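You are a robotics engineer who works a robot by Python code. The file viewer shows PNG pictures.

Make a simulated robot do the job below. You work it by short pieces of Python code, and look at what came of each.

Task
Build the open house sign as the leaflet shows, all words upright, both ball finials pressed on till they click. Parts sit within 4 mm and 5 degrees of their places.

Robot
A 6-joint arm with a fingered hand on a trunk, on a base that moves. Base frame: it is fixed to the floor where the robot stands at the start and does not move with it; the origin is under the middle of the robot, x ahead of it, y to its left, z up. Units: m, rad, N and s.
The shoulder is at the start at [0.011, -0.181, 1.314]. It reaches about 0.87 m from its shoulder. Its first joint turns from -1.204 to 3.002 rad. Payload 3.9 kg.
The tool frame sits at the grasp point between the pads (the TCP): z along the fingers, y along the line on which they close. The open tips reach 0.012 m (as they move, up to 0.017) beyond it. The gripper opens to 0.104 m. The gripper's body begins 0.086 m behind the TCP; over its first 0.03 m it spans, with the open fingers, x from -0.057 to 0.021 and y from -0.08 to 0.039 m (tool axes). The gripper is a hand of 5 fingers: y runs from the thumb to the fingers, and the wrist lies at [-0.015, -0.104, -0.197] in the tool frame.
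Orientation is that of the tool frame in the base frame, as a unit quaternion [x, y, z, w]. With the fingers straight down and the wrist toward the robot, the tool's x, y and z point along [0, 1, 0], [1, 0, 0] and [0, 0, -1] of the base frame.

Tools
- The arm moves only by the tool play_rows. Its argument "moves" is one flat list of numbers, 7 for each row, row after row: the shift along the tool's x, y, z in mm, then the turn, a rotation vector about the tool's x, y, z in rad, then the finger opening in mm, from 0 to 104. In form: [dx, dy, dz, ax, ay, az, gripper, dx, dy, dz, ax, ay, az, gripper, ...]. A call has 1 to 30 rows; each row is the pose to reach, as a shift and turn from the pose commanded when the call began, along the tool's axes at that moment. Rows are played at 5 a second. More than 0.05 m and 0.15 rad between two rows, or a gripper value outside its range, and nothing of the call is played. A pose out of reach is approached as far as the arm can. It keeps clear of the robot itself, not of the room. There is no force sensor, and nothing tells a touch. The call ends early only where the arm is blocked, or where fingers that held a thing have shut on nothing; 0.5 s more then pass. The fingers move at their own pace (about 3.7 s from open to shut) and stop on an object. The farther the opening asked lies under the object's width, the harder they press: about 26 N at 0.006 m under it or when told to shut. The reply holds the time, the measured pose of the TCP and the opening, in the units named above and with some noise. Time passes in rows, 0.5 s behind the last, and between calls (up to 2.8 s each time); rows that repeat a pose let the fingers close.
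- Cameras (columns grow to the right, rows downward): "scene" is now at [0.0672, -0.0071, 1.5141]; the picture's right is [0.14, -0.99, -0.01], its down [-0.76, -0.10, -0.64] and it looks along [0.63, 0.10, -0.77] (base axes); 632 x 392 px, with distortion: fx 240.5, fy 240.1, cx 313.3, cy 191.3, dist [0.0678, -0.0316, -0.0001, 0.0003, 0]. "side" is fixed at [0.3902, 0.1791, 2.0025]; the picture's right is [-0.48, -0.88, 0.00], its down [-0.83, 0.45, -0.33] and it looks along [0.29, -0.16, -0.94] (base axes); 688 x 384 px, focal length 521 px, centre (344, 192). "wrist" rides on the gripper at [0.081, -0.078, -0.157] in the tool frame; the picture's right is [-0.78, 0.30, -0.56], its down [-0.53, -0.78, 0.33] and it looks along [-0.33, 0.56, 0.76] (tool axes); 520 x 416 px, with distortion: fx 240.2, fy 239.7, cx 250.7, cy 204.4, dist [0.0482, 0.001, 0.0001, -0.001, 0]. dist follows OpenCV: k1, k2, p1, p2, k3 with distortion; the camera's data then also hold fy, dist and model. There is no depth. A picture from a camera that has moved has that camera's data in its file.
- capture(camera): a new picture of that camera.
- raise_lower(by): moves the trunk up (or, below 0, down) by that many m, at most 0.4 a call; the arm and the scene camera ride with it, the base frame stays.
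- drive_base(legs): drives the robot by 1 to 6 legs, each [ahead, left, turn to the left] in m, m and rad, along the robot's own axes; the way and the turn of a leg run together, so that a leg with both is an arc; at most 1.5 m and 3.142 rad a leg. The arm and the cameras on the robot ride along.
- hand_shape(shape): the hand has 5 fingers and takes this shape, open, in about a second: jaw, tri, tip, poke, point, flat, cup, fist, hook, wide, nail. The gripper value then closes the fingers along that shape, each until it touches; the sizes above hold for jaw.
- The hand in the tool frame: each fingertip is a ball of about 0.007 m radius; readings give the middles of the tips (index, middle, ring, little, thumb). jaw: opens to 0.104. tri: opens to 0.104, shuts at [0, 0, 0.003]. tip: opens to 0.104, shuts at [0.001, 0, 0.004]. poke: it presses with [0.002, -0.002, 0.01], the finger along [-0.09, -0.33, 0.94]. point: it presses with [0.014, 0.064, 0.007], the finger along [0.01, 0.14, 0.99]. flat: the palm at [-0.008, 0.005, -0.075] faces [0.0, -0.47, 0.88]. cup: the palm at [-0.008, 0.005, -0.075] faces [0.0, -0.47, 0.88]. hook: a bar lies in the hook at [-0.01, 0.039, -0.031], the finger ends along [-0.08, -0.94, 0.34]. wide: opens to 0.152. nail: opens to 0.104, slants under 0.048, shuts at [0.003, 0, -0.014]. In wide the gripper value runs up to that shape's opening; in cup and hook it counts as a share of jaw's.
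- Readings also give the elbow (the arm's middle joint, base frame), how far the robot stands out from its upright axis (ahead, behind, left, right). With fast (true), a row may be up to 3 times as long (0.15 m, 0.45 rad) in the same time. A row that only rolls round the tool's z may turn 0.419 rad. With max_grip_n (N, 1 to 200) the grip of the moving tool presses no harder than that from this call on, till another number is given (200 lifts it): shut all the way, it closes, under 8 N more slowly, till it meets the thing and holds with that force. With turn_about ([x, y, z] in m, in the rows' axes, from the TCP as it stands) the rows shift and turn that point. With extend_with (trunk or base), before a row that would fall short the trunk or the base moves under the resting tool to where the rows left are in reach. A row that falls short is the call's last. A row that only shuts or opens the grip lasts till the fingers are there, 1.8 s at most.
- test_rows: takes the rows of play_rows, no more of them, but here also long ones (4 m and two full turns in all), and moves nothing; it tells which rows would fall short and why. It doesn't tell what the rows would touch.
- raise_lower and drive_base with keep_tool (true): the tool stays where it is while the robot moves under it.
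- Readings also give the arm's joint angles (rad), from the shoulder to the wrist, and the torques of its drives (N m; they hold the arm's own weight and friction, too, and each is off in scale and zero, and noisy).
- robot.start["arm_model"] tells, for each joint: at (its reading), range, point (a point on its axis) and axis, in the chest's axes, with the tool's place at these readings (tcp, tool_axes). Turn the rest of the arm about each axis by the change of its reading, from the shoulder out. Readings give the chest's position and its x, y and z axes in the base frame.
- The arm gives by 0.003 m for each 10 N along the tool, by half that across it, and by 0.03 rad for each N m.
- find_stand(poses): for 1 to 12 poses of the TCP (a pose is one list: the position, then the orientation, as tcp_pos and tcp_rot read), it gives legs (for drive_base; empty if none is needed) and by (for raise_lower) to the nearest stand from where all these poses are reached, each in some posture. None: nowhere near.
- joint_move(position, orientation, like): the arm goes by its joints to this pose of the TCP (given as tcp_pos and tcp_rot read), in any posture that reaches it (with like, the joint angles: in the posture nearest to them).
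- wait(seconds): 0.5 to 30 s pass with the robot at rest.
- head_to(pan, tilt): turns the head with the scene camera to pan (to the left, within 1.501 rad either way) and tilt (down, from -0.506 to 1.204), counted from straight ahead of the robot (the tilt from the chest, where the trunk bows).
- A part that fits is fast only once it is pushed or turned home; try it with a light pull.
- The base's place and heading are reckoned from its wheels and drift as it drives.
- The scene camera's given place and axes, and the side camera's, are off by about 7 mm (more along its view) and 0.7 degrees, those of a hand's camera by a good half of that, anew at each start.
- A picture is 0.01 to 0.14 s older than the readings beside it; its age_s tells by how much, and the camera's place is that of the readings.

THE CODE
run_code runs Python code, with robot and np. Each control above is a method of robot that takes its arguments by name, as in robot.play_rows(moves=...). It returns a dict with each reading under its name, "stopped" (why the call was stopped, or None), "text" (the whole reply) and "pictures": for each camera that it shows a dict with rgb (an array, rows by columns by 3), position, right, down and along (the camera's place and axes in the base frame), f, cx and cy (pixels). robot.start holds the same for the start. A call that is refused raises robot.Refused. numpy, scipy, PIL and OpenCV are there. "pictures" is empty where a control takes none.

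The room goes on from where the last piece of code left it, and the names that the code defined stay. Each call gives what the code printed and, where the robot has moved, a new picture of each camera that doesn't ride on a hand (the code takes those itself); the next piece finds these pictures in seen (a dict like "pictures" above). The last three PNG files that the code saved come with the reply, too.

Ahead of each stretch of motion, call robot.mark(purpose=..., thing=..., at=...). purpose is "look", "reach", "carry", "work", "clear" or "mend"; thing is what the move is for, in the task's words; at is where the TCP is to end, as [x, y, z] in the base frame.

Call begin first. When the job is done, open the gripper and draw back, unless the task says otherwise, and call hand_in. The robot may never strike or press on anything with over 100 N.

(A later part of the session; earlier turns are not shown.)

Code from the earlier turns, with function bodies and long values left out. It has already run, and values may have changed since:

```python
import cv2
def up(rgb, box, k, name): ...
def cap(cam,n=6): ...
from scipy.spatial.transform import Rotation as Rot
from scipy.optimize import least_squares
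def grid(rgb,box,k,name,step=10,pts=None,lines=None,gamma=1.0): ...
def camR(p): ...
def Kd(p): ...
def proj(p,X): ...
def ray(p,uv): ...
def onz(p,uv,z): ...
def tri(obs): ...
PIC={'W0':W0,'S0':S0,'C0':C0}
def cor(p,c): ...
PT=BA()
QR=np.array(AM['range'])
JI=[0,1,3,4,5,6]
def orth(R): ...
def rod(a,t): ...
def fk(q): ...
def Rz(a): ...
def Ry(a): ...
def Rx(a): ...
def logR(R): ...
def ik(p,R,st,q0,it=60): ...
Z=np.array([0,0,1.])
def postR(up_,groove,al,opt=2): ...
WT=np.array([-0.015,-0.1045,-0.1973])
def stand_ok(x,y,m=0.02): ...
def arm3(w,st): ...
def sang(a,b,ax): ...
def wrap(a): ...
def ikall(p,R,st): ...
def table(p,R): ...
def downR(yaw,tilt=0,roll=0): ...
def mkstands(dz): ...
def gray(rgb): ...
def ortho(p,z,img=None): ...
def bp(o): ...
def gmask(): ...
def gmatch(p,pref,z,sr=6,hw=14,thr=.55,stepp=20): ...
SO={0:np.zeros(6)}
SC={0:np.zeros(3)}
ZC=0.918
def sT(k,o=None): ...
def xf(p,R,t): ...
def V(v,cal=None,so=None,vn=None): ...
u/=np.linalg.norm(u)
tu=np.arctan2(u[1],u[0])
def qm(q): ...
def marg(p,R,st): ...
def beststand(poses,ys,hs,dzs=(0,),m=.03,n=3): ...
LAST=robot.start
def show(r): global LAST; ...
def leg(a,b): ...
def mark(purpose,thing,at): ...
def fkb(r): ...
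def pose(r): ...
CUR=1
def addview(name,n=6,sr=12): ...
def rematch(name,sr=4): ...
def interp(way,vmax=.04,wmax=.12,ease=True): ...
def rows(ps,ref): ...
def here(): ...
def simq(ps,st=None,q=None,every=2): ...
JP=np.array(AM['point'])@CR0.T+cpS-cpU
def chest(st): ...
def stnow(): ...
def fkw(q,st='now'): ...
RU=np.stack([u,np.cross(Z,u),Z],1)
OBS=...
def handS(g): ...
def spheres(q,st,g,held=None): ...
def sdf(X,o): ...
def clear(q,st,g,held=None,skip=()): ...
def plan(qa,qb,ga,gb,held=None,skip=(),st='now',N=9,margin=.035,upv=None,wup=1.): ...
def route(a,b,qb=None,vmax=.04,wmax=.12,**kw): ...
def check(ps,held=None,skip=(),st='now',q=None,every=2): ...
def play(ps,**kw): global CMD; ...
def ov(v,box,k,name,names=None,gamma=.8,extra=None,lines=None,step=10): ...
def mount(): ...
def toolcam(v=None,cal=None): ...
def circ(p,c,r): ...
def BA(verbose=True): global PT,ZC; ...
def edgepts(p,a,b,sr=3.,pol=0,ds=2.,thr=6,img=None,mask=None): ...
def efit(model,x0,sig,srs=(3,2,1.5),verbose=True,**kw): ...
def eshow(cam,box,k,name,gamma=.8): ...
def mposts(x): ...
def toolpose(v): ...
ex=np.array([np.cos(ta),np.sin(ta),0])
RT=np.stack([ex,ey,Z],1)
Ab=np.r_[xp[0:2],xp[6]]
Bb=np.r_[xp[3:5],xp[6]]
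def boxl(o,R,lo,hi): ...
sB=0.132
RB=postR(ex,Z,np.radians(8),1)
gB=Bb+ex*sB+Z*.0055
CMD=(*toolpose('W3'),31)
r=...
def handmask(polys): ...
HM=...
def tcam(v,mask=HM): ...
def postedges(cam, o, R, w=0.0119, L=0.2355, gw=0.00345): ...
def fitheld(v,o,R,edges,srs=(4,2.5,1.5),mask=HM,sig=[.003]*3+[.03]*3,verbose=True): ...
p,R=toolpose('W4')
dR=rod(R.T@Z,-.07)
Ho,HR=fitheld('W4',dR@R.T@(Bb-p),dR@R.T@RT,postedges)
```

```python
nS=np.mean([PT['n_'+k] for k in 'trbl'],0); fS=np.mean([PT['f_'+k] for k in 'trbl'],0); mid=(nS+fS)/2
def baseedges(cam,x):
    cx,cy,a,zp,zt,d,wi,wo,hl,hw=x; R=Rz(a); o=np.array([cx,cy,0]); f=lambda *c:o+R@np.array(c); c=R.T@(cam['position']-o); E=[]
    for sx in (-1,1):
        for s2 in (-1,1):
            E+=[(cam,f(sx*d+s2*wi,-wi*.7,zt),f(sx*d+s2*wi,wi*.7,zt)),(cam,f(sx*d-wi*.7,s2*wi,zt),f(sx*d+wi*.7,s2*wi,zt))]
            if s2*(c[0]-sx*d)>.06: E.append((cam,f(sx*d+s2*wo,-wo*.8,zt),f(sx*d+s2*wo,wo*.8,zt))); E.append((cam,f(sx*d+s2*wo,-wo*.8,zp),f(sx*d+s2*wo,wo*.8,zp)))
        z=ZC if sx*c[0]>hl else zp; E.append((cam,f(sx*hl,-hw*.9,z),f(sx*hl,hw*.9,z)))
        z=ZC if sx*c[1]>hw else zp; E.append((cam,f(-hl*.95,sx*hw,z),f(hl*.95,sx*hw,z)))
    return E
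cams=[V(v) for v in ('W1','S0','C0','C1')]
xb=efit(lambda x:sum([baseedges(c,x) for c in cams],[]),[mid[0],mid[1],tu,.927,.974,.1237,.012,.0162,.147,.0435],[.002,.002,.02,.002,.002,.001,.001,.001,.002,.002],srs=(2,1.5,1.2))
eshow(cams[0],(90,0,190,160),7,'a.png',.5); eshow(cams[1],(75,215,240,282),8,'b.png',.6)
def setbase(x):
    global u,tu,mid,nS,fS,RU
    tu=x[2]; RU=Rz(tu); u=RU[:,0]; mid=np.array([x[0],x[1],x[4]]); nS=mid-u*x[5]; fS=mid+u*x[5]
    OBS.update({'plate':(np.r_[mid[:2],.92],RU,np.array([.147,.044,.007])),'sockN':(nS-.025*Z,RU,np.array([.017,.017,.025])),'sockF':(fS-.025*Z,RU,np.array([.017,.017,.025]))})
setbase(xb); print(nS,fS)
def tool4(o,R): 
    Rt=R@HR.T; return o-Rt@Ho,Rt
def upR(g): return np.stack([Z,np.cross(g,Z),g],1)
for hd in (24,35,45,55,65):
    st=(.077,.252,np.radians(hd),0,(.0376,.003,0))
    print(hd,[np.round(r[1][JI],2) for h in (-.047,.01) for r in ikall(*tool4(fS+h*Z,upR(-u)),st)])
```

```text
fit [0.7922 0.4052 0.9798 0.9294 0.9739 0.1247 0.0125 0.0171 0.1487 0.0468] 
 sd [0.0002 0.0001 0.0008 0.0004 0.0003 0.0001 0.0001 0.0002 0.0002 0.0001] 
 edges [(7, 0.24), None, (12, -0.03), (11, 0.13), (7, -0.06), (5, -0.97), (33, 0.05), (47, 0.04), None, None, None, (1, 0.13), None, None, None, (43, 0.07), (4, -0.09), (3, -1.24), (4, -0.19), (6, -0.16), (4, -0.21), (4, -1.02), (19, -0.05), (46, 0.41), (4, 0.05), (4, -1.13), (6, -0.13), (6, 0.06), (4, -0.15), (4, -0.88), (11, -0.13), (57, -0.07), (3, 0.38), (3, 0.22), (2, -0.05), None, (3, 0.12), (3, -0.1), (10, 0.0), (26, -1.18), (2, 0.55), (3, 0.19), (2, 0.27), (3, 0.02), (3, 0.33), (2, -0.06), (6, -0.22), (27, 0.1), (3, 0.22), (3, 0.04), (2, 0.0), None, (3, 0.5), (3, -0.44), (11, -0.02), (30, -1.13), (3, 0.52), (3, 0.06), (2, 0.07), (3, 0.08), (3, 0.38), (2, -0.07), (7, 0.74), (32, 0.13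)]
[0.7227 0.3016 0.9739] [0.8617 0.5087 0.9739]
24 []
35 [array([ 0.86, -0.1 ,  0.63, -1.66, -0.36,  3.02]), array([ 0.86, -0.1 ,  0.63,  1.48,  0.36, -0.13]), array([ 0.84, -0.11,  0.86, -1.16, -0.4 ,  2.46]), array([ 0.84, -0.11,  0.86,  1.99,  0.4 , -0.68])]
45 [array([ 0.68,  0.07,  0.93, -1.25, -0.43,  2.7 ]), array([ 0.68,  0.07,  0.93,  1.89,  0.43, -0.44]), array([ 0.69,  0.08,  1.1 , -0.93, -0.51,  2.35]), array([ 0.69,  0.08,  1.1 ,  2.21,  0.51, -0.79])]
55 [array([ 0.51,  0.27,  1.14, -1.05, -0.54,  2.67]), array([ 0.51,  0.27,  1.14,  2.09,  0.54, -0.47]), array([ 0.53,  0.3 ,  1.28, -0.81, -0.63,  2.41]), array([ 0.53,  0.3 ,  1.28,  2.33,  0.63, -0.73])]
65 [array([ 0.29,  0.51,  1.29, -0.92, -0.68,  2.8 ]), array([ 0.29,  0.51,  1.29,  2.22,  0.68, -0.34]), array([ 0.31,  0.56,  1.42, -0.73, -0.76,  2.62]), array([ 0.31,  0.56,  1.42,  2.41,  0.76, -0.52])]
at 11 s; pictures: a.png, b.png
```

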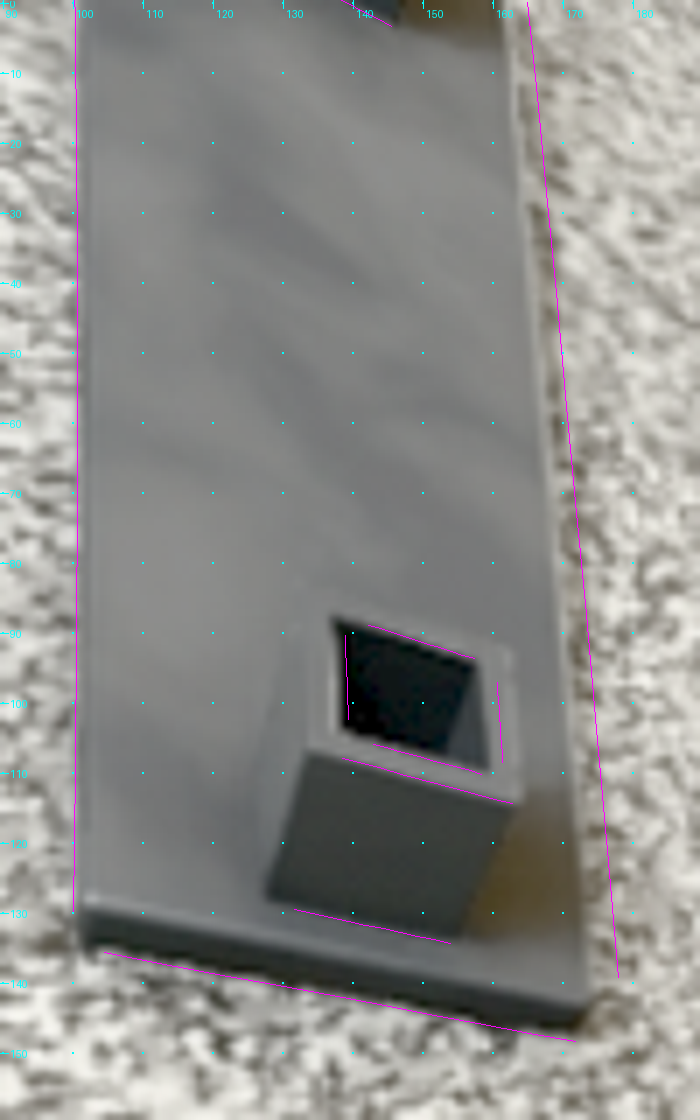

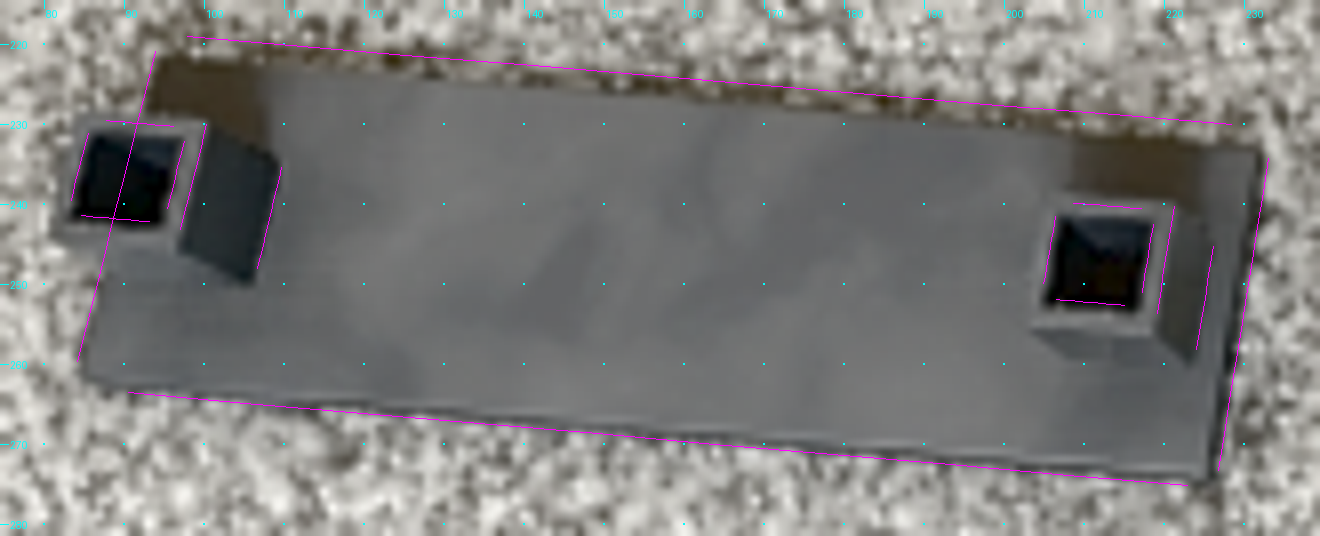

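```python
def baseedges(cam,x,socks=(-1,1),plate=True):
    cx,cy,a,zp,zt,d,wi,wo,hl,hw=x; R=Rz(a); o=np.array([cx,cy,0]); f=lambda *c:o+R@np.array(c); c=R.T@(cam['position']-o); E=[]
    for sx in socks:
        for s2 in (-1,1):
            E+=[(cam,f(sx*d+s2*wi,-wi*.7,zt),f(sx*d+s2*wi,wi*.7,zt)),(cam,f(sx*d-wi*.7,s2*wi,zt),f(sx*d+wi*.7,s2*wi,zt))]
            if s2*(c[0]-sx*d)>.06: E.append((cam,f(sx*d+s2*wo,-wo*.8,zt),f(sx*d+s2*wo,wo*.8,zt))); E.append((cam,f(sx*d+s2*wo,-wo*.8,zp),f(sx*d+s2*wo,wo*.8,zp)))
    if plate:
        z=ZC if -c[0]>hl else zp; E.append((cam,f(-hl,-hw*.7,z),f(-hl,hw*.9,z)))
        z=ZC if c[1]>hw else zp; E.append((cam,f(-hl*.95,hw,z),f(hl*.95,hw,z)))
    return E
x0=xb.copy(); x0[:2]=(np.mean([PT[a+'_'+k] for k in 'trbl' for a in 'nf'],0))[:2]; x0[9]=.044
xb=efit(lambda x:sum([baseedges(c,x) for c in cams],[]),x0,[.002,.002,.02,.002,.002,.001,.001,.001,.002,.002],srs=(2,1.5,1.2)); setbase(xb); print(nS,fS)
def heldpost(): return np.array([np.r_[Ho+HR[:,0]*t,.016] for t in np.linspace(.012,.255,11)])
OBS.pop('postB',None)
b=LAST['robot x, y, heading']; ctr=np.array([b[0],b[1],0]); turn=np.radians(31)
pt,Rt=tool4(fS+.055*Z-u*.11,upR(-u))
pc,Rc=Rz(-turn)@(pt-ctr)+ctr,Rz(-turn)@Rt
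lift=(CMD[0]+.035*Z,CMD[1],16)
ps=interp([CMD,lift],vmax=.014,ease=False)+route(lift,(pc,Rc,16),qb=np.array([.4,.3,0,1.6,-.6,-.8,2.1]),held=heldpost(),margin=.04)
check(ps,held=heldpost()); print(len(ps),robot.test_rows(moves=rows(ps,CMD))['text'])
```

```text
fit [0.7899 0.4059 0.9795 0.931  0.975  0.1248 0.0122 0.0173 0.1482 0.0444] 
 sd [0.0002 0.0002 0.0007 0.0004 0.0003 0.0001 0.0001 0.0002 0.0003 0.0002] 
 edges [(7, -0.08), (5, -0.16), (12, -0.07), (11, 0.01), (7, -0.11), (5, 0.29), None, None, None, None, None, None, (28, 0.08), (45, 0.05), (4, -0.02), (4, -0.2), (6, 0.17), (6, 0.07), (4, 0.09), (4, -0.15), (4, -0.08), (4, -0.17), (6, -0.08), (6, 0.03), (3, 0.02), (4, -0.12), (16, -0.05), (57, -0.07), (3, 0.33), (3, 0.62), (3, -0.4), None, (3, 0.06), (3, 0.21), (2, 0.39), (3, 0.5), (1, 0.91), (3, -0.18), (3, 0.2), (2, 0.14), (8, -0.02), (27, 0.1), (3, 0.17), (3, 0.41), (2, -0.74), None, (3, 0.49), (3, -0.18), (3, 0.39), (3, 0.4), (2, 0.75), (3, -0.05), (3, 0.29), (2, 0.11), (9, -0.03), (32, 0.12)]
[0.7204 0.3023 0.975 ] [0.8595 0.5096 0.975 ]
0 [ 0.654 -0.305  0.961] [ 0.29  0.95  1.2   0.21 -1.75  1.49] err 0.0000 clear 0.011 postA 15
2 [ 0.654 -0.305  0.984] [ 0.29  0.98  1.24  0.24 -1.8   1.48] err 0.0000 clear 0.019 postA 15
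4 [ 0.684 -0.284  1.015] [ 0.34  0.98  1.3   0.21 -1.77  1.42] err 0.0000 clear 0.034 postA 15
6 [ 0.732 -0.24   1.059] [ 0.42  0.94  1.41  0.16 -1.69  1.34] err 0.0000 clear 0.055 postA 15
8 [ 0.77  -0.191  1.095] [ 0.44  0.87  1.51  0.07 -1.58  1.36] err 0.0000 clear 0.054 yel 15
10 [ 0.795 -0.144  1.123] [ 0.42  0.81  1.61 -0.05 -1.45  1.49] err 0.0000 clear 0.042 red 15
12 [ 0.806 -0.101  1.142] [ 0.37  0.74  1.68 -0.18 -1.31  1.67] err 0.0000 clear 0.042 red 15
14 [ 0.806 -0.061  1.156] [ 0.31  0.68  1.74 -0.31 -1.17  1.89] err 0.0000 clear 0.040 gr 15
16 [ 0.796 -0.022  1.163] [ 0.23  0.61  1.79 -0.44 -1.02  2.14] err 0.0000 clear 0.040 gr 15
18 [0.78  0.013 1.163] [ 0.16  0.55  1.82 -0.56 -0.89  2.37] err 0.0000 clear 0.039 gr 15
19 [0.775 0.021 1.163] [ 0.15  0.54  1.83 -0.59 -0.86  2.42] err 0.0000 clear 0.039 gr 15
20 every row is in reach
fingertips at the last pose, as now bent (base frame): [[0.786, 0.006, 1.17], [0.784, 0.004, 1.153], [0.779, 0.002, 1.137], [0.766, -0.004, 1.124], [0.769, 0.036, 1.162]]
at 11 s; pictures: scene, side
```

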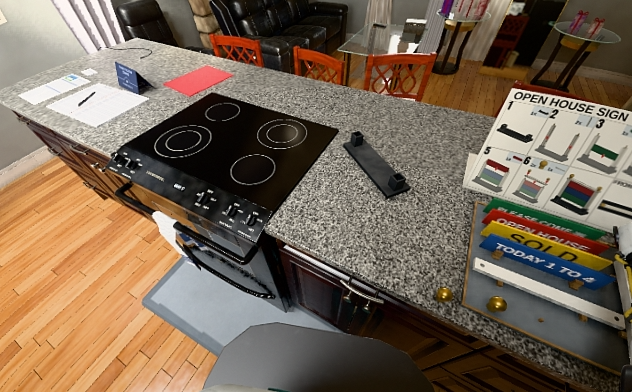

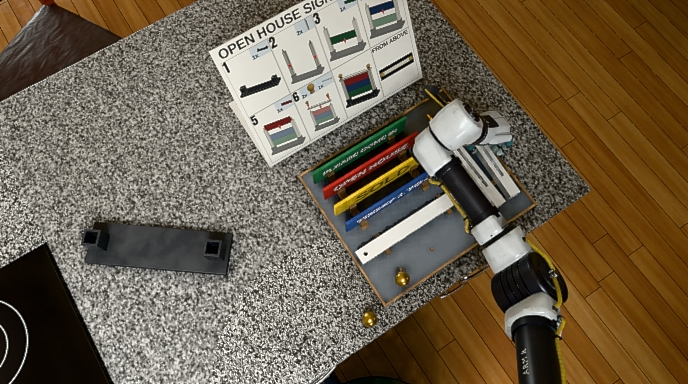

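```python
qe=check(ps[-1:],held=heldpost(),q=np.array([.15,.54,0,1.83,-.59,-.86,2.42]))
for hd in (24,35,45,50,55):
    st=(.077,.252,np.radians(hd),0,(.0376,.003,0)); D,ns,p,R=clear(qe,st,16,heldpost()); X=spheres(qe,st,16)[0]
    print(hd,X[-5],{n:round(float(d),3) for n,d in zip(ns,D.min(1)) if d<.06})
for hd in (45,50,55):
    st=(.077,.252,np.radians(hd),0,(.0376,.003,0))
    for off,h in ((.06,.055),(0,-.047),(.06,-.047)):
        q,e,_=ik(*tool4(fS+h*Z-u*off,upR(-u)),st,qe); D,ns,p,R=clear(q,st,16); X=spheres(q,st,16)[0]
        print(hd,off,h,np.round(q[JI],2),X[-5],{n:round(float(d),3) for n,d in zip(ns,D.min(1)) if d<.07})
```

```text
0 [0.775 0.021 1.163] [ 0.15  0.54  1.83 -0.59 -0.86  2.42] err 0.0000 clear 0.039 gr 15
24 [ 0.2977 -0.0731  1.0258] {'gr': 0.036}
35 [ 0.3484 -0.0264  1.0274] {'ball1': 0.057}
45 [0.3859 0.0238 1.0292] {'counter': 0.058, 'ball1': 0.042, 'ball2': 0.036}
50 [0.4012 0.0512 1.0302] {'counter': 0.057, 'tray': 0.058, 'ball1': 0.039, 'ball2': 0.017}
55 [0.4141 0.0798 1.0312] {'counter': 0.057, 'tray': 0.057, 'ball1': 0.047, 'ball2': 0.009}
45 0.06 0.055 [ 0.54  0.16  1.36 -0.69 -0.58  2.16] [0.3901 0.1939 1.0474] {'ball2': 0.068}
45 0 -0.047 [ 0.68  0.2   0.72 -1.67 -0.32  3.  ] [0.4224 0.2066 1.0781] {'sockF': 0.039}
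45 0.06 -0.047 [ 0.46  0.2   1.09 -1.23 -0.37  2.82] [0.3834 0.1669 1.0335] {'counter': 0.061, 'ball2': 0.044, 'sockN': 0.057, 'sockF': 0.069}
50 0.06 0.055 [ 0.47  0.28  1.44 -0.66 -0.65  2.24] [0.406 0.176 1.041] {'counter': 0.067, 'ball2': 0.047}
50 0 -0.047 [ 0.6   0.27  0.83 -1.47 -0.36  3.  ] [0.4254 0.2032 1.0652] {'sockF': 0.038}
50 0.06 -0.047 [ 0.38  0.3   1.17 -1.12 -0.43  2.81] [0.3939 0.1541 1.028 ] {'counter': 0.054, 'ball2': 0.028, 'sockN': 0.057, 'sockF': 0.069}
55 0.06 0.055 [ 0.38  0.43  1.51 -0.63 -0.71  2.36] [0.4259 0.1529 1.041 ] {'counter': 0.067, 'ball2': 0.03}
55 0 -0.047 [ 0.51  0.36  0.93 -1.3  -0.41  3.  ] [0.432  0.1957 1.056 ] {'ball2': 0.068, 'sockF': 0.038}
55 0.06 -0.047 [ 0.29  0.41  1.25 -1.04 -0.51  2.84] [0.4085 0.1375 1.0275] {'counter': 0.053, 'ball2': 0.014, 'sockN': 0.057, 'sockF': 0.069}
at 11 s; pictures: none, as the robot has not moved
```

```python
def ikall(p,R,st):
    cp,cR=chest(st); wl=cR.T@(p+R@WT-cp); d=np.linalg.norm(wl-JP[1])
    if d>0.69: return []
    q=np.array([.6,.4,0,1.2,0,0,0.])
    for i in range(8):
        _,_,pts,axs=fk(q); e=wl-pts[4]; J=np.cross(axs[:3],pts[4]-pts[:3]).T
        dq=J.T@np.linalg.solve(J@J.T+3e-3*np.eye(3),e); dq*=min(1,.5/np.abs(dq).max()); q[[0,1,3]]+=dq; q=np.clip(q,QR[:,0],QR[:,1]); q[3]=max(q[3],.6)
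    Rl=cR.T@R; h=Rl@np.array([0,.6019,.7986]); out=[]
    _,_,pts,axs=fk(q); f=axs[3]; b=np.arccos(np.clip(f@h,-1,1))
    for s_ in (-1,1):
        qq=q.copy(); qq[5]=s_*b; _,_,_,a2=fk(qq); qq[4]=sang(a2[5],h,f); _,B,_,a2=fk(qq); qq[6]=sang(B[:,0],Rl[:,0],a2[5])
        qq,e,pp=ik(p,R,st,np.clip(qq,QR[:,0],QR[:,1]),it=25)
        if e<5e-4: out.append((min((qq-QR[:,0])[JI].min(),(QR[:,1]-qq)[JI].min()),qq,pp))
    return out
def spheres(q,st,g,held=None):
    cp,cR=chest(st); p,R,pts,axs=fk(q); H=handS(g)
    if held is not None: H=np.r_[H,held]
    e,w0=pts[2],pts[4]; w=w0-.0617*axs[4]; e2=pts[3]
    X=np.r_[H[:,:3]@R.T+p,[w0,w,e,e2,e2*.66+w*.34,e2*.33+w*.67,(e+pts[1])/2]]
    return X@cR.T+cp,np.r_[H[:,3],.05,.052,.06,.052,.04,.04,.055],cR@p+cp,cR@R
def qm(q):
    return min((q-QR[:,0])[JI].min(),(QR[:,1]-q)[JI].min(),smin(q)*6)
def smin(q):
    a,B,pts,axs=fk(q); return np.linalg.svd(np.r_[np.cross(axs,a-pts).T,.3*axs.T])[1][-1]
print(smin(np.array(LAST['joint angles'])))
for dz in (0,.04):
  for xy in ((.077,.252),(.065,.35)):
    for hd in (24,35,45,55,65):
      st=(*xy,np.radians(hd),dz,(.0376,.003,0))
      for h in (.01,-.047):
        for m,q,_ in ikall(*tool4(fS+h*Z,upR(-u)),st):
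            D,ns,p,R=clear(q,st,16)
            print(dz,xy,hd,h,np.round(q[JI],2),round(smin(q),3),{n:round(float(d),3) for n,d in zip(ns,D.min(1)) if d<.06 and n!='sockF'})
```

```text
0.056360133932488454
0 (0.077, 0.252) 24 0.01 [ 0.99 -0.12  0.69  2.28  0.26 -0.97] 0.026 {}
0 (0.077, 0.252) 35 0.01 [ 0.81  0.09  1.01  2.57  0.39 -1.14] 0.056 {}
0 (0.077, 0.252) 35 -0.047 [ 0.81  0.07  0.88  2.27  0.3  -0.84] 0.035 {}
0 (0.077, 0.252) 45 0.01 [ 0.69  0.15  0.9  -1.19 -0.37  2.71] 0.035 {}
0 (0.077, 0.252) 45 0.01 [ 0.67  0.31  1.22  2.67  0.53 -1.07] 0.077 {}
0 (0.077, 0.252) 45 -0.047 [ 0.65  0.28  1.11  2.46  0.42 -0.87] 0.058 {}
0 (0.077, 0.252) 55 0.01 [ 0.53  0.35  1.11 -0.95 -0.5   2.63] 0.05 {}
0 (0.077, 0.252) 55 0.01 [ 0.51  0.56  1.39  2.72  0.67 -0.89] 0.096 {}
0 (0.077, 0.252) 55 -0.047 [ 0.48  0.51  1.28  2.55  0.57 -0.74] 0.078 {'ball2': 0.054}
0 (0.077, 0.252) 65 0.01 [ 0.31  0.6   1.27 -0.8  -0.65  2.76] 0.068 {'ball2': 0.054}
0 (0.077, 0.252) 65 0.01 [ 0.3   0.86  1.52  2.77  0.82 -0.61] 0.113 {}
0 (0.077, 0.252) 65 -0.047 [ 0.27  0.77  1.42  2.61  0.73 -0.5 ] 0.097 {}
0 (0.065, 0.35) 24 0.01 [ 0.82 -0.05  0.7  -1.5  -0.13  2.87] 0.011 {}
0 (0.065, 0.35) 24 -0.047 [ 0.8   0.07  0.81  2.82  0.12 -1.39] 0.023 {}
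0 (0.065, 0.35) 35 0.01 [ 0.67  0.1   1.   -0.87 -0.28  2.33] 0.026 {}
0 (0.065, 0.35) 35 -0.047 [ 0.63  0.28  1.1   2.81  0.29 -1.2 ] 0.048 {}
0 (0.065, 0.35) 45 0.01 [ 0.51  0.31  1.19 -0.74 -0.41  2.38] 0.042 {}
0 (0.065, 0.35) 45 -0.047 [ 0.48  0.34  1.   -1.23 -0.27  2.94] 0.025 {'counter': 0.038, 'plate': 0.048, 'sockN': 0.047}
0 (0.065, 0.35) 45 -0.047 [ 0.47  0.51  1.3   2.76  0.43 -0.93] 0.069 {}
0 (0.065, 0.35) 55 0.01 [ 0.3   0.58  1.34 -0.7  -0.53  2.63] 0.058 {}
0 (0.065, 0.35) 55 -0.047 [ 0.28  0.56  1.16 -1.03 -0.42  2.98] 0.041 {'counter': 0.038, 'plate': 0.047, 'sockN': 0.045}
0 (0.065, 0.35) 55 -0.047 [ 0.26  0.77  1.45  2.72  0.59 -0.6 ] 0.089 {}
0 (0.065, 0.35) 65 -0.047 [-0.06  1.09  1.56  2.7   0.8  -0.16] 0.098 {}
0.04 (0.077, 0.252) 35 0.01 [ 0.81  0.07  0.92  2.38  0.32 -0.95] 0.041 {}
0.04 (0.077, 0.252) 35 -0.047 [ 0.86  0.02  0.7   1.77  0.27 -0.36] 0.016 {}
0.04 (0.077, 0.252) 45 0.01 [ 0.66  0.29  1.14  2.53  0.45 -0.94] 0.063 {}
0.04 (0.077, 0.252) 45 -0.047 [ 0.66  0.24  0.99  2.22  0.36 -0.65] 0.042 {}
0.04 (0.077, 0.252) 55 0.01 [ 0.52  0.35  0.98 -1.19 -0.44  2.91] 0.042 {}
0.04 (0.077, 0.252) 55 0.01 [ 0.49  0.52  1.31  2.6   0.6  -0.79] 0.084 {}
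0.04 (0.077, 0.252) 55 -0.047 [ 0.49  0.46  1.18  2.38  0.5  -0.6 ] 0.063 {}
0.04 (0.077, 0.252) 65 0.01 [ 0.3   0.58  1.16 -0.97 -0.58  2.95] 0.058 {}
0.04 (0.077, 0.252) 65 0.01 [ 0.28  0.8   1.45  2.66  0.76 -0.54] 0.102 {}
0.04 (0.077, 0.252) 65 -0.047 [ 0.28  0.7   1.33  2.47  0.66 -0.41] 0.083 {}
0.04 (0.065, 0.35) 24 -0.047 [ 0.82  0.03  0.73  2.24  0.08 -0.83] 0.014 {}
0.04 (0.065, 0.35) 35 0.01 [ 0.65  0.15  0.84 -1.44 -0.18  2.97] 0.017 {}
0.04 (0.065, 0.35) 35 -0.047 [ 0.63  0.25  1.    2.58  0.21 -0.99] 0.035 {}
0.04 (0.065, 0.35) 45 0.01 [ 0.49  0.32  1.06 -1.05 -0.31  2.74] 0.028 {}
0.04 (0.065, 0.35) 45 0.01 [ 0.48  0.52  1.33  2.81  0.47 -0.98] 0.074 {}
0.04 (0.065, 0.35) 45 -0.047 [ 0.46  0.47  1.21  2.59  0.36 -0.79] 0.056 {}
0.04 (0.065, 0.35) 55 0.01 [ 0.28  0.56  1.22 -0.92 -0.45  2.86] 0.045 {}
0.04 (0.065, 0.35) 55 0.01 [ 0.27  0.8   1.48  2.77  0.62 -0.64] 0.093 {}
0.04 (0.065, 0.35) 55 -0.047 [ 0.26  0.7   1.36  2.57  0.52 -0.51] 0.076 {}
0.04 (0.065, 0.35) 65 0.01 [-0.06  1.13  1.59  2.75  0.82 -0.17] 0.092 {}
0.04 (0.065, 0.35) 65 -0.047 [ 0.    0.77  1.15 -1.12 -0.54 -2.87] 0.053 {'counter': 0.043, 'plate': 0.04, 'sockN': 0.025}
0.04 (0.065, 0.35) 65 -0.047 [-0.03  0.97  1.48  2.57  0.73 -0.14] 0.095 {}
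at 11 s; pictures: none, as the robot has not moved
```

```python
TL=(.0376,.003,0)
def jsim(qa,qb,st,g,held,n=11,skip=()):
    for f in np.linspace(0,1,n):
        q=qa+f*(qb-qa); D,ns,p,R=clear(q,st,g,held,skip); a,b=np.unravel_index(D.argmin(),D.shape)
        print('%.2f'%f,np.round(p,3),'up',np.round(R@HR[:,0],2),'clear %.3f'%D.min(),ns[a],b)
st0=(.077,.252,np.radians(24),.035,TL); st1=(.077,.252,np.radians(56),.035,TL)
qa=np.array(LAST['joint angles'])
qb,e,_=ik(*tool4(fS+.06*Z-u*.07,upR(-u)),st1,np.array([.49,.52,0,1.31,2.6,.6,-.79])); print(qb,e)
jsim(qa,qb,st0,16,heldpost())
qv=np.array([.38,.96,0,1.32,.18,-1.68,1.38]); print('via',fkw(qv,st0)[0]); jsim(qv,qb,st0,16,heldpost())
for hd in (24,30,35,40,45,50,56):
    st=(.077,.252,np.radians(hd),.035,TL); D,ns,p,R=clear(qb,st,16,heldpost()); X=spheres(qb,st,16)[0]
    print(hd,p,X[-5],{n:round(float(d),3) for n,d in zip(ns,D.min(1)) if d<.08})
```

```text
[ 0.2742  0.7815  0.      1.715   2.8368  0.863  -0.7548] 1.717866006689459e-05
0.00 [ 0.658 -0.302  0.982] up [ 1.   -0.01 -0.01] clear 0.016 postA 15
0.10 [ 0.713 -0.229  0.955] up [0.92 0.34 0.16] clear -0.023 postA 17
0.20 [ 0.759 -0.145  0.959] up [0.71 0.56 0.43] clear -0.028 counter 15
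0.30 [ 0.793 -0.065  0.99 ] up [0.41 0.59 0.7 ] clear -0.028 counter 15
0.40 [ 0.816 -0.001  1.043] up [0.11 0.48 0.87] clear -0.005 tray 15
0.50 [0.83  0.039 1.104] up [-0.15  0.33  0.93] clear 0.013 leaf 15
0.60 [0.838 0.053 1.161] up [-0.33  0.2   0.92] clear 0.014 leaf 15
0.70 [0.844 0.045 1.199] up [-0.4   0.12  0.91] clear 0.022 leaf 15
0.80 [0.848 0.029 1.211] up [-0.37  0.07  0.93] clear 0.027 leaf 15
0.90 [0.846 0.017 1.193] up [-0.22  0.04  0.97] clear 0.031 leaf 15
1.00 [0.832 0.02  1.152] up [ 0.02 -0.    1.  ] clear 0.045 leaf 15
via [ 0.7132 -0.2725  1.063 ]
0.00 [ 0.713 -0.273  1.063] up [0.97 0.2  0.17] clear 0.069 postA 15
0.10 [ 0.758 -0.196  1.039] up [0.8  0.51 0.31] clear 0.023 red 19
0.20 [ 0.79  -0.112  1.04 ] up [0.53 0.66 0.53] clear -0.014 red 15
0.30 [ 0.81  -0.034  1.066] up [0.21 0.64 0.74] clear -0.003 gr 15
0.40 [0.82  0.026 1.11 ] up [-0.07  0.5   0.86] clear 0.039 leaf 15
0.50 [0.825 0.06  1.161] up [-0.29  0.33  0.9 ] clear 0.032 leaf 15
0.60 [0.83  0.069 1.207] up [-0.42  0.2   0.88] clear 0.036 leaf 15
0.70 [0.836 0.057 1.233] up [-0.46  0.12  0.88] clear 0.041 leaf 15
0.80 [0.843 0.037 1.233] up [-0.41  0.08  0.91] clear 0.039 leaf 15
0.90 [0.844 0.021 1.204] up [-0.24  0.04  0.97] clear 0.037 leaf 15
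1.00 [0.832 0.02  1.152] up [ 0.02 -0.    1.  ] clear 0.045 leaf 15
24 [0.832  0.0201 1.1517] [ 0.3434 -0.1257  1.1172] {'gr': 0.067, 'leaf': 0.045}
30 [0.8476 0.0997 1.1547] [ 0.377  -0.0964  1.1182] {'leaf': 0.028}
35 [0.8542 0.1669 1.1572] [ 0.4025 -0.0694  1.1192] {'leaf': 0.044}
40 [0.8549 0.2344 1.1597] [ 0.4256 -0.0403  1.1202] {}
45 [0.8496 0.3018 1.1623] [ 0.4461 -0.0093  1.1213] {}
50 [0.8386 0.3684 1.1648] [0.4638 0.0234 1.1225] {}
56 [0.8177 0.4467 1.1678] [0.4812 0.0645 1.124 ] {'sockF': 0.073}
at 11 s; pictures: none, as the robot has not moved
```

```python
qb,e,_=ik(*tool4(fS+.06*Z-u*.03,upR(-u)),st1,np.array([.49,.52,0,1.31,2.6,.6,-.79])); print(qb,e)
def solve_c():
    def res(x):
        q=np.zeros(7); q[JI]=x; p,R=fkw(q,st0)
        return np.r_[(p-[.75,.05,1.18])*20,(R@HR[:,0])[:2]*3,(q[4]-.9),(q[5]+.65)]
    q=np.zeros(7); q[JI]=least_squares(res,[.3,.8,1.8,.9,-.6,.9]).x; return q
qc=solve_c(); print(qc,smin(qc)); pc,Rc=fkw(qc,st0)
jsim(qc,qb,st1,16,heldpost())
lift=(CMD[0]+.035*Z,CMD[1],16)
ps=route(lift,(pc,Rc,16),qb=qc,held=heldpost(),margin=.045,st=st0)
check(ps,held=heldpost(),st=st0)
for hd in (24,30,35,40,45,50,56):
    st=(.077,.252,np.radians(hd),.035,TL); D,ns,p,R=clear(qc,st,16,heldpost()); X=spheres(qc,st,16)[0]
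    print(hd,p,X[-5],{n:round(float(d),3) for n,d in zip(ns,D.min(1)) if d<.08})
print(robot.test_rows(moves=rows(ps,lift))['text'])
```

```text
[ 0.4103  0.6691  0.      1.5537  2.7991  0.776  -0.8551] 4.029293344999919e-06
[-0.0576  1.0883  0.      1.825   0.8795 -0.1984  1.5985] 0.028943491378743885
0.00 [0.735 0.437 1.194] up [0.   0.04 1.  ] clear 0.132 plate 15
0.10 [0.738 0.442 1.21 ] up [-0.07 -0.07  0.99] clear 0.139 sockF 15
0.20 [0.746 0.445 1.227] up [-0.14 -0.19  0.97] clear 0.133 ball1 28
0.30 [0.759 0.445 1.241] up [-0.21 -0.28  0.94] clear 0.124 ball1 28
0.40 [0.776 0.443 1.251] up [-0.28 -0.33  0.9 ] clear 0.116 ball1 28
0.50 [0.795 0.441 1.255] up [-0.33 -0.35  0.88] clear 0.109 ball1 28
0.60 [0.815 0.44  1.251] up [-0.35 -0.32  0.88] clear 0.105 ball1 28
0.70 [0.832 0.441 1.239] up [-0.32 -0.27  0.91] clear 0.103 ball2 28
0.80 [0.843 0.448 1.22 ] up [-0.25 -0.19  0.95] clear 0.098 ball2 28
0.90 [0.847 0.46  1.195] up [-0.14 -0.1   0.98] clear 0.086 sockF 15
1.00 [0.84  0.48  1.168] up [0. 0. 1.] clear 0.057 sockF 15
0 [ 0.662 -0.301  0.991] [ 0.29  0.94  1.2   0.2  -1.71  1.47] err 0.0000 clear 0.023 postA 15
2 [ 0.699 -0.281  1.021] [ 0.26  0.98  1.31  0.25 -1.61  1.44] err 0.0000 clear 0.037 postA 15
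4 [ 0.734 -0.249  1.052] [ 0.23  1.03  1.43  0.32 -1.48  1.41] err 0.0000 clear 0.047 postA 15
6 [ 0.762 -0.209  1.081] [ 0.2   1.07  1.53  0.39 -1.34  1.39] err 0.0000 clear 0.057 postA 15
8 [ 0.783 -0.162  1.108] [ 0.16  1.11  1.62  0.46 -1.17  1.39] err 0.0000 clear 0.053 yel 15
10 [ 0.796 -0.11   1.131] [ 0.12  1.14  1.68  0.54 -0.97  1.41] err 0.0000 clear 0.043 red 15
12 [ 0.798 -0.058  1.148] [ 0.08  1.15  1.73  0.62 -0.77  1.44] err 0.0001 clear 0.045 gr 15
14 [ 0.791 -0.012  1.16 ] [ 0.04  1.15  1.76  0.71 -0.57  1.49] err 0.0001 clear 0.045 gr 15
16 [0.777 0.025 1.169] [-0.01  1.13  1.79  0.79 -0.39  1.54] err 0.0001 clear 0.046 gr 15
18 [0.761 0.051 1.178] [-0.05  1.1   1.82  0.86 -0.23  1.59] err 0.0000 clear 0.051 gr 15
19 [0.757 0.056 1.18 ] [-0.06  1.09  1.82  0.88 -0.2   1.6 ] err 0.0000 clear 0.053 gr 15
24 [0.7569 0.0557 1.1799] [ 0.303  -0.2118  1.1776] {'red': 0.06, 'gr': 0.053}
30 [0.769  0.1272 1.1825] [ 0.3456 -0.1863  1.1784] {}
35 [0.7734 0.1874 1.1848] [ 0.3789 -0.1617  1.1792] {}
40 [0.7725 0.2479 1.1871] [ 0.41   -0.1343  1.1802] {}
45 [0.7663 0.308  1.1893] [ 0.4385 -0.1043  1.1812] {'sockN': 0.079}
50 [0.755  0.3673 1.1916] [ 0.4643 -0.072   1.1824] {}
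56 [0.7345 0.4369 1.1943] [ 0.4914 -0.0303  1.1838] {}
every row is in reach
fingertips at the last pose, as now bent (base frame): [[0.774, 0.054, 1.151], [0.773, 0.051, 1.134], [0.771, 0.046, 1.119], [0.766, 0.031, 1.106], [0.74, 0.062, 1.144]]
at 11 s; pictures: scene, side
```

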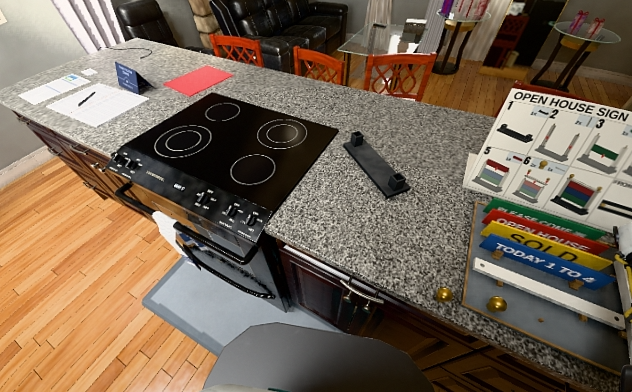

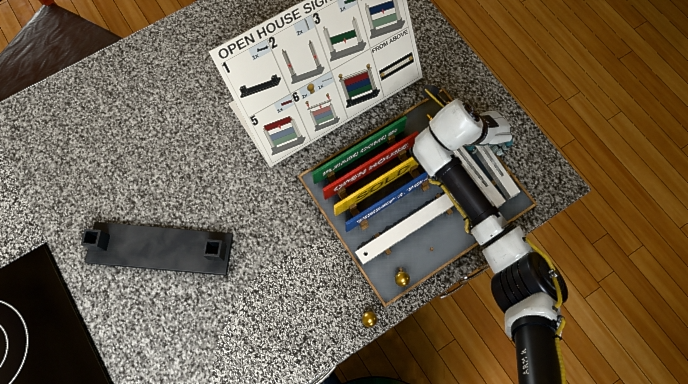

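```python
pf,Rf=tool4(fS-.045*Z,upR(-u))
mark('carry','first post',pf)
r=robot.raise_lower(by=0.035); show(r)
CMD=(*here(),16); print(CMD[0])
PIC['Wt']=cap('wrist',3); Ho2,HR2=fitheld('Wt',Ho,HR,postedges,verbose=False); print(Ho2-Ho,logR(HR2@HR.T))
def res(x):
    q=np.zeros(7); q[JI]=x; p,R=fkw(q)
    return np.r_[(p-[.765,.03,1.18])*20,(R@HR[:,0])[:2]*1,(q[4]-.6),(q[5]+.55)*5]
qc=np.zeros(7); qc[JI]=least_squares(res,[.3,.8,1.8,.9,-.6,.9]).x; print(qc,smin(qc))
ps=route(CMD,(*fkw(qc),16),qb=qc,held=heldpost(),margin=.05); check(ps,held=heldpost(),every=3)
tr=robot.test_rows(moves=rows(ps,CMD))['text']; print(tr)
if tr.startswith('every') and np.linalg.norm(Ho2-Ho)<.005 and r['grip_width']>.019:
    r=play(ps)
    addview('W5',sr=6); Ho2,HR2=fitheld('W5',Ho,HR,postedges); print(Ho2-Ho,logR(HR2@HR.T)); eshow(fitheld.cam,(0,0,520,416),2,'a.png')
```

```text
stopped None | t 12.6 tcp [0.6548, -0.3058, 0.9849] [0.997, 0.036, -0.067, 0.003] grip 0.0193 
 q [0.332, 0.894, 0.0, 1.133, 0.136, -1.721, 1.464] tau [13.83, 15.57, 0.31, 4.08, -1.26, -0.11, -0.09] 
 base [0.0772, 0.2533, 0.418] trunk [-0.451, 0.006] chest [0.0488, 0.1857, 1.3501]
[ 0.6562 -0.3051  0.9849]
[ 0.0003 -0.0029 -0.    ] [-0.0203 -0.0006  0.0233]
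[-0.0307  1.1139  0.      1.8834  0.5423 -0.5454  1.9867] 0.04020564048033258
0 [ 0.665 -0.301  0.992] [ 0.31  0.93  1.18  0.2  -1.71  1.46] err 0.0000 clear 0.024 postA 15
3 [ 0.719 -0.264  1.041] [ 0.37  0.99  1.28  0.39 -1.6   1.32] err 0.0000 clear 0.047 postA 15
6 [ 0.766 -0.208  1.09 ] [ 0.38  1.04  1.4   0.56 -1.44  1.23] err 0.0000 clear 0.066 yel 16
9 [ 0.799 -0.132  1.137] [ 0.31  1.08  1.57  0.66 -1.18  1.3 ] err 0.0001 clear 0.049 red 15
12 [ 0.8   -0.045  1.163] [ 0.15  1.1   1.75  0.64 -0.86  1.6 ] err 0.0001 clear 0.052 gr 15
15 [0.773 0.023 1.178] [-0.01  1.11  1.87  0.55 -0.58  1.94] err 0.0000 clear 0.056 gr 15
16 [0.768 0.032 1.18 ] [-0.03  1.11  1.88  0.54 -0.55  1.99] err 0.0000 clear 0.058 gr 15
every row is in reach
fingertips at the last pose, as now bent (base frame): [[0.783, 0.028, 1.181], [0.779, 0.024, 1.167], [0.772, 0.016, 1.153], [0.763, 0.003, 1.144], [0.752, 0.042, 1.18]]
stopped None | t 16.5 tcp [0.7638, 0.0308, 1.1831] [0.717, 0.395, 0.48, -0.315] grip 0.0195 
 q [-0.009, 1.077, 0.0, 1.88, 0.538, -0.56, 1.965] tau [12.75, 13.4, 0.47, 3.27, -1.06, 0.74, -0.16] 
 base [0.0772, 0.2533, 0.418] trunk [-0.451, 0.006] chest [0.0482, 0.1861, 1.3491]
 err vs cmd mm [-3.6876 -0.1232  2.7178] rot [ 0.015  -0.009  -0.0069] []
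{"joints allow a turn about the tool's z of": [0.0, -0.349]}
W5 87 (array([0.0065, 0.0034]), np.float64(0.9070562720298767))
fit [ 0.      0.0014  0.0025  0.0271 -0.0143 -0.0058] 
 sd [0.0001 0.0001 0.0002 0.0024 0.002  0.001 ] 
 edges [(8, -0.21), (54, 0.25), (15, 0.18), (52, -0.01), (21, 0.07), (53, 0.22), (39, -0.4), (4, 0.13), (39, -0.55), (4, 0.26), (5, 0.01), (7, 0.14), (7, -0.25)]
[-0.0004  0.0015  0.0004] [ 0.0271 -0.0143 -0.0058]
at 16 s; pictures: scene, side, a.png
```

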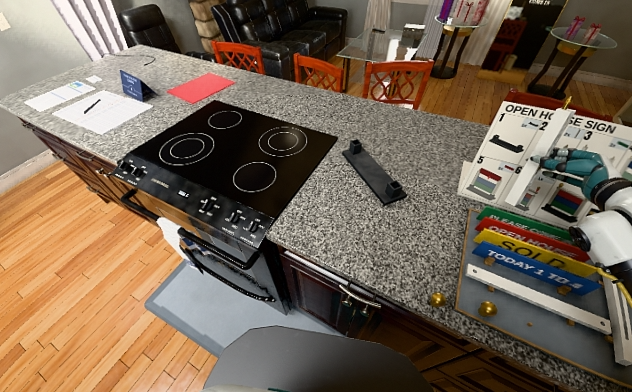

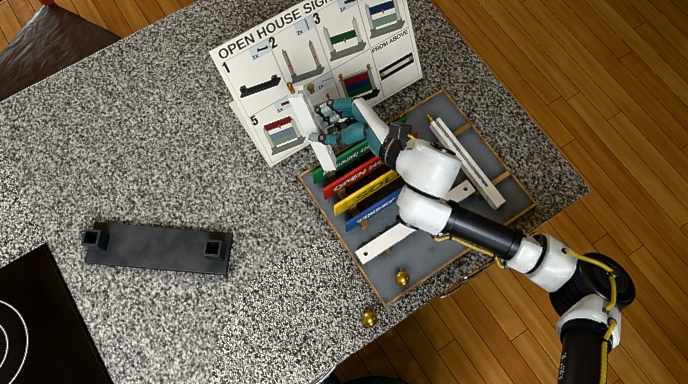

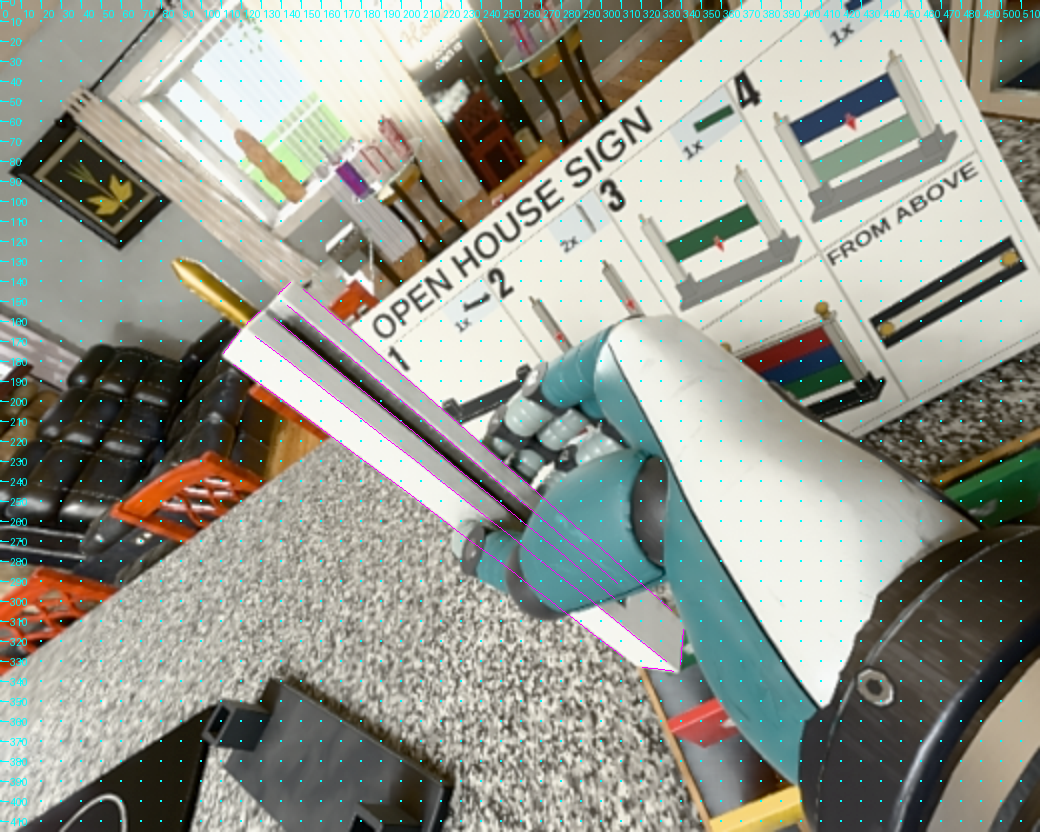

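```python
def drive(legs,**kw):
    global CUR,CMD
    old=sT(CUR); r=robot.drive_base(legs=legs,**kw); show(r)
    CUR+=1; SC[CUR]=np.r_[r['robot x, y, heading'][:2],0]; d=old[0]@SC[CUR]+old[1]-SC[CUR]
    SO[CUR]=np.array([d[0],d[1],0,0,0,SO[CUR-1][5]]); CMD=(*here(),CMD[2]); print(' chest z axis',r['chest axes'][2])
    return r
def basew():
    b=LAST['robot x, y, heading']; return np.array([b[0]+SO[CUR][0],b[1]+SO[CUR][1],b[2]+SO[CUR][5]])
BA()
r=drive([[0,0,float(np.radians(32))]])
addview('W6'); addview('C6'); BA(); rematch('W6'); rematch('C6'); rematch('W5'); BA()
print(basew()); up(PIC['W6']['rgb'],(0,0,520,416),2,'a.png')
```

```text
calW [ 0.0027  0.0002  0.0002 -0.0042  0.0064 -0.0019] ZC 0.9153 sd [0.0005 0.0005 0.0005 0.0011 0.0011 0.0013] 0.001
{'gW2': 0.09, 'gW3': 0.05, 'gW4': 0.07, 'gW5': 0.11} SO [-0.0004 -0.0024 -0.0002 -0.0006  0.0004  0.0033] VN W5 [ 0.0003  0.0007 -0.     -0.0019  0.0011  0.0001]
stopped None | t 19.2 tcp [0.7695, 0.4332, 1.1836] [0.583, 0.579, 0.376, -0.428] grip 0.0195 
 q [-0.117, 1.206, 0.0, 1.723, 0.646, -0.325, 2.002] tau [13.03, 14.91, 0.32, 2.19, -0.87, 0.71, -0.17] 
 base [0.0807, 0.2502, 0.987] trunk [-0.451, 0.006] chest [0.0313, 0.2253, 1.3495]
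 chest z axis [-0.0223, -0.0009, 0.9998]
W6 109 (array([ 0.0024, -0.0056]), np.float64(0.9368374347686768))
C6 207 (array([ 0.0006, -0.0033]), np.float64(0.8633511662483215))
calW [ 0.0026  0.0001  0.0004 -0.0045  0.0062 -0.0013] ZC 0.9149 sd [0.0004 0.0005 0.0005 0.0008 0.001  0.0011] 0.0009
{'gW4': 0.05, 'gW5': 0.1, 'gW6': 0.08, 'gC6': 0.15} SO [ 0.0003 -0.0012 -0.0001  0.0003 -0.0001  0.0072] VN C6 [ 0.0001  0.0001  0.0003  0.0001  0.0002 -0.    ]
W6 111 (array([0., 0.]), np.float64(0.967352032661438))
C6 206 (array([0., 0.]), np.float64(0.8858597576618195))
W5 125 (array([0., 0.]), np.float64(0.8928148746490479))
calW [ 0.0026  0.0001  0.0004 -0.0048  0.0064 -0.0012] ZC 0.9147 sd [0.0004 0.0005 0.0005 0.0008 0.001  0.0011] 0.0009
{'gW4': 0.05, 'gW5': 0.1, 'gW6': 0.06, 'gC6': 0.13} SO [ 0.0004 -0.0011 -0.0001  0.0002  0.0001  0.007 ] VN C6 [0.0001 0.0001 0.0003 0.0001 0.0002 0.    ]
[0.0811 0.2491 0.994 ]
at 19 s; pictures: scene, side, a.png
```

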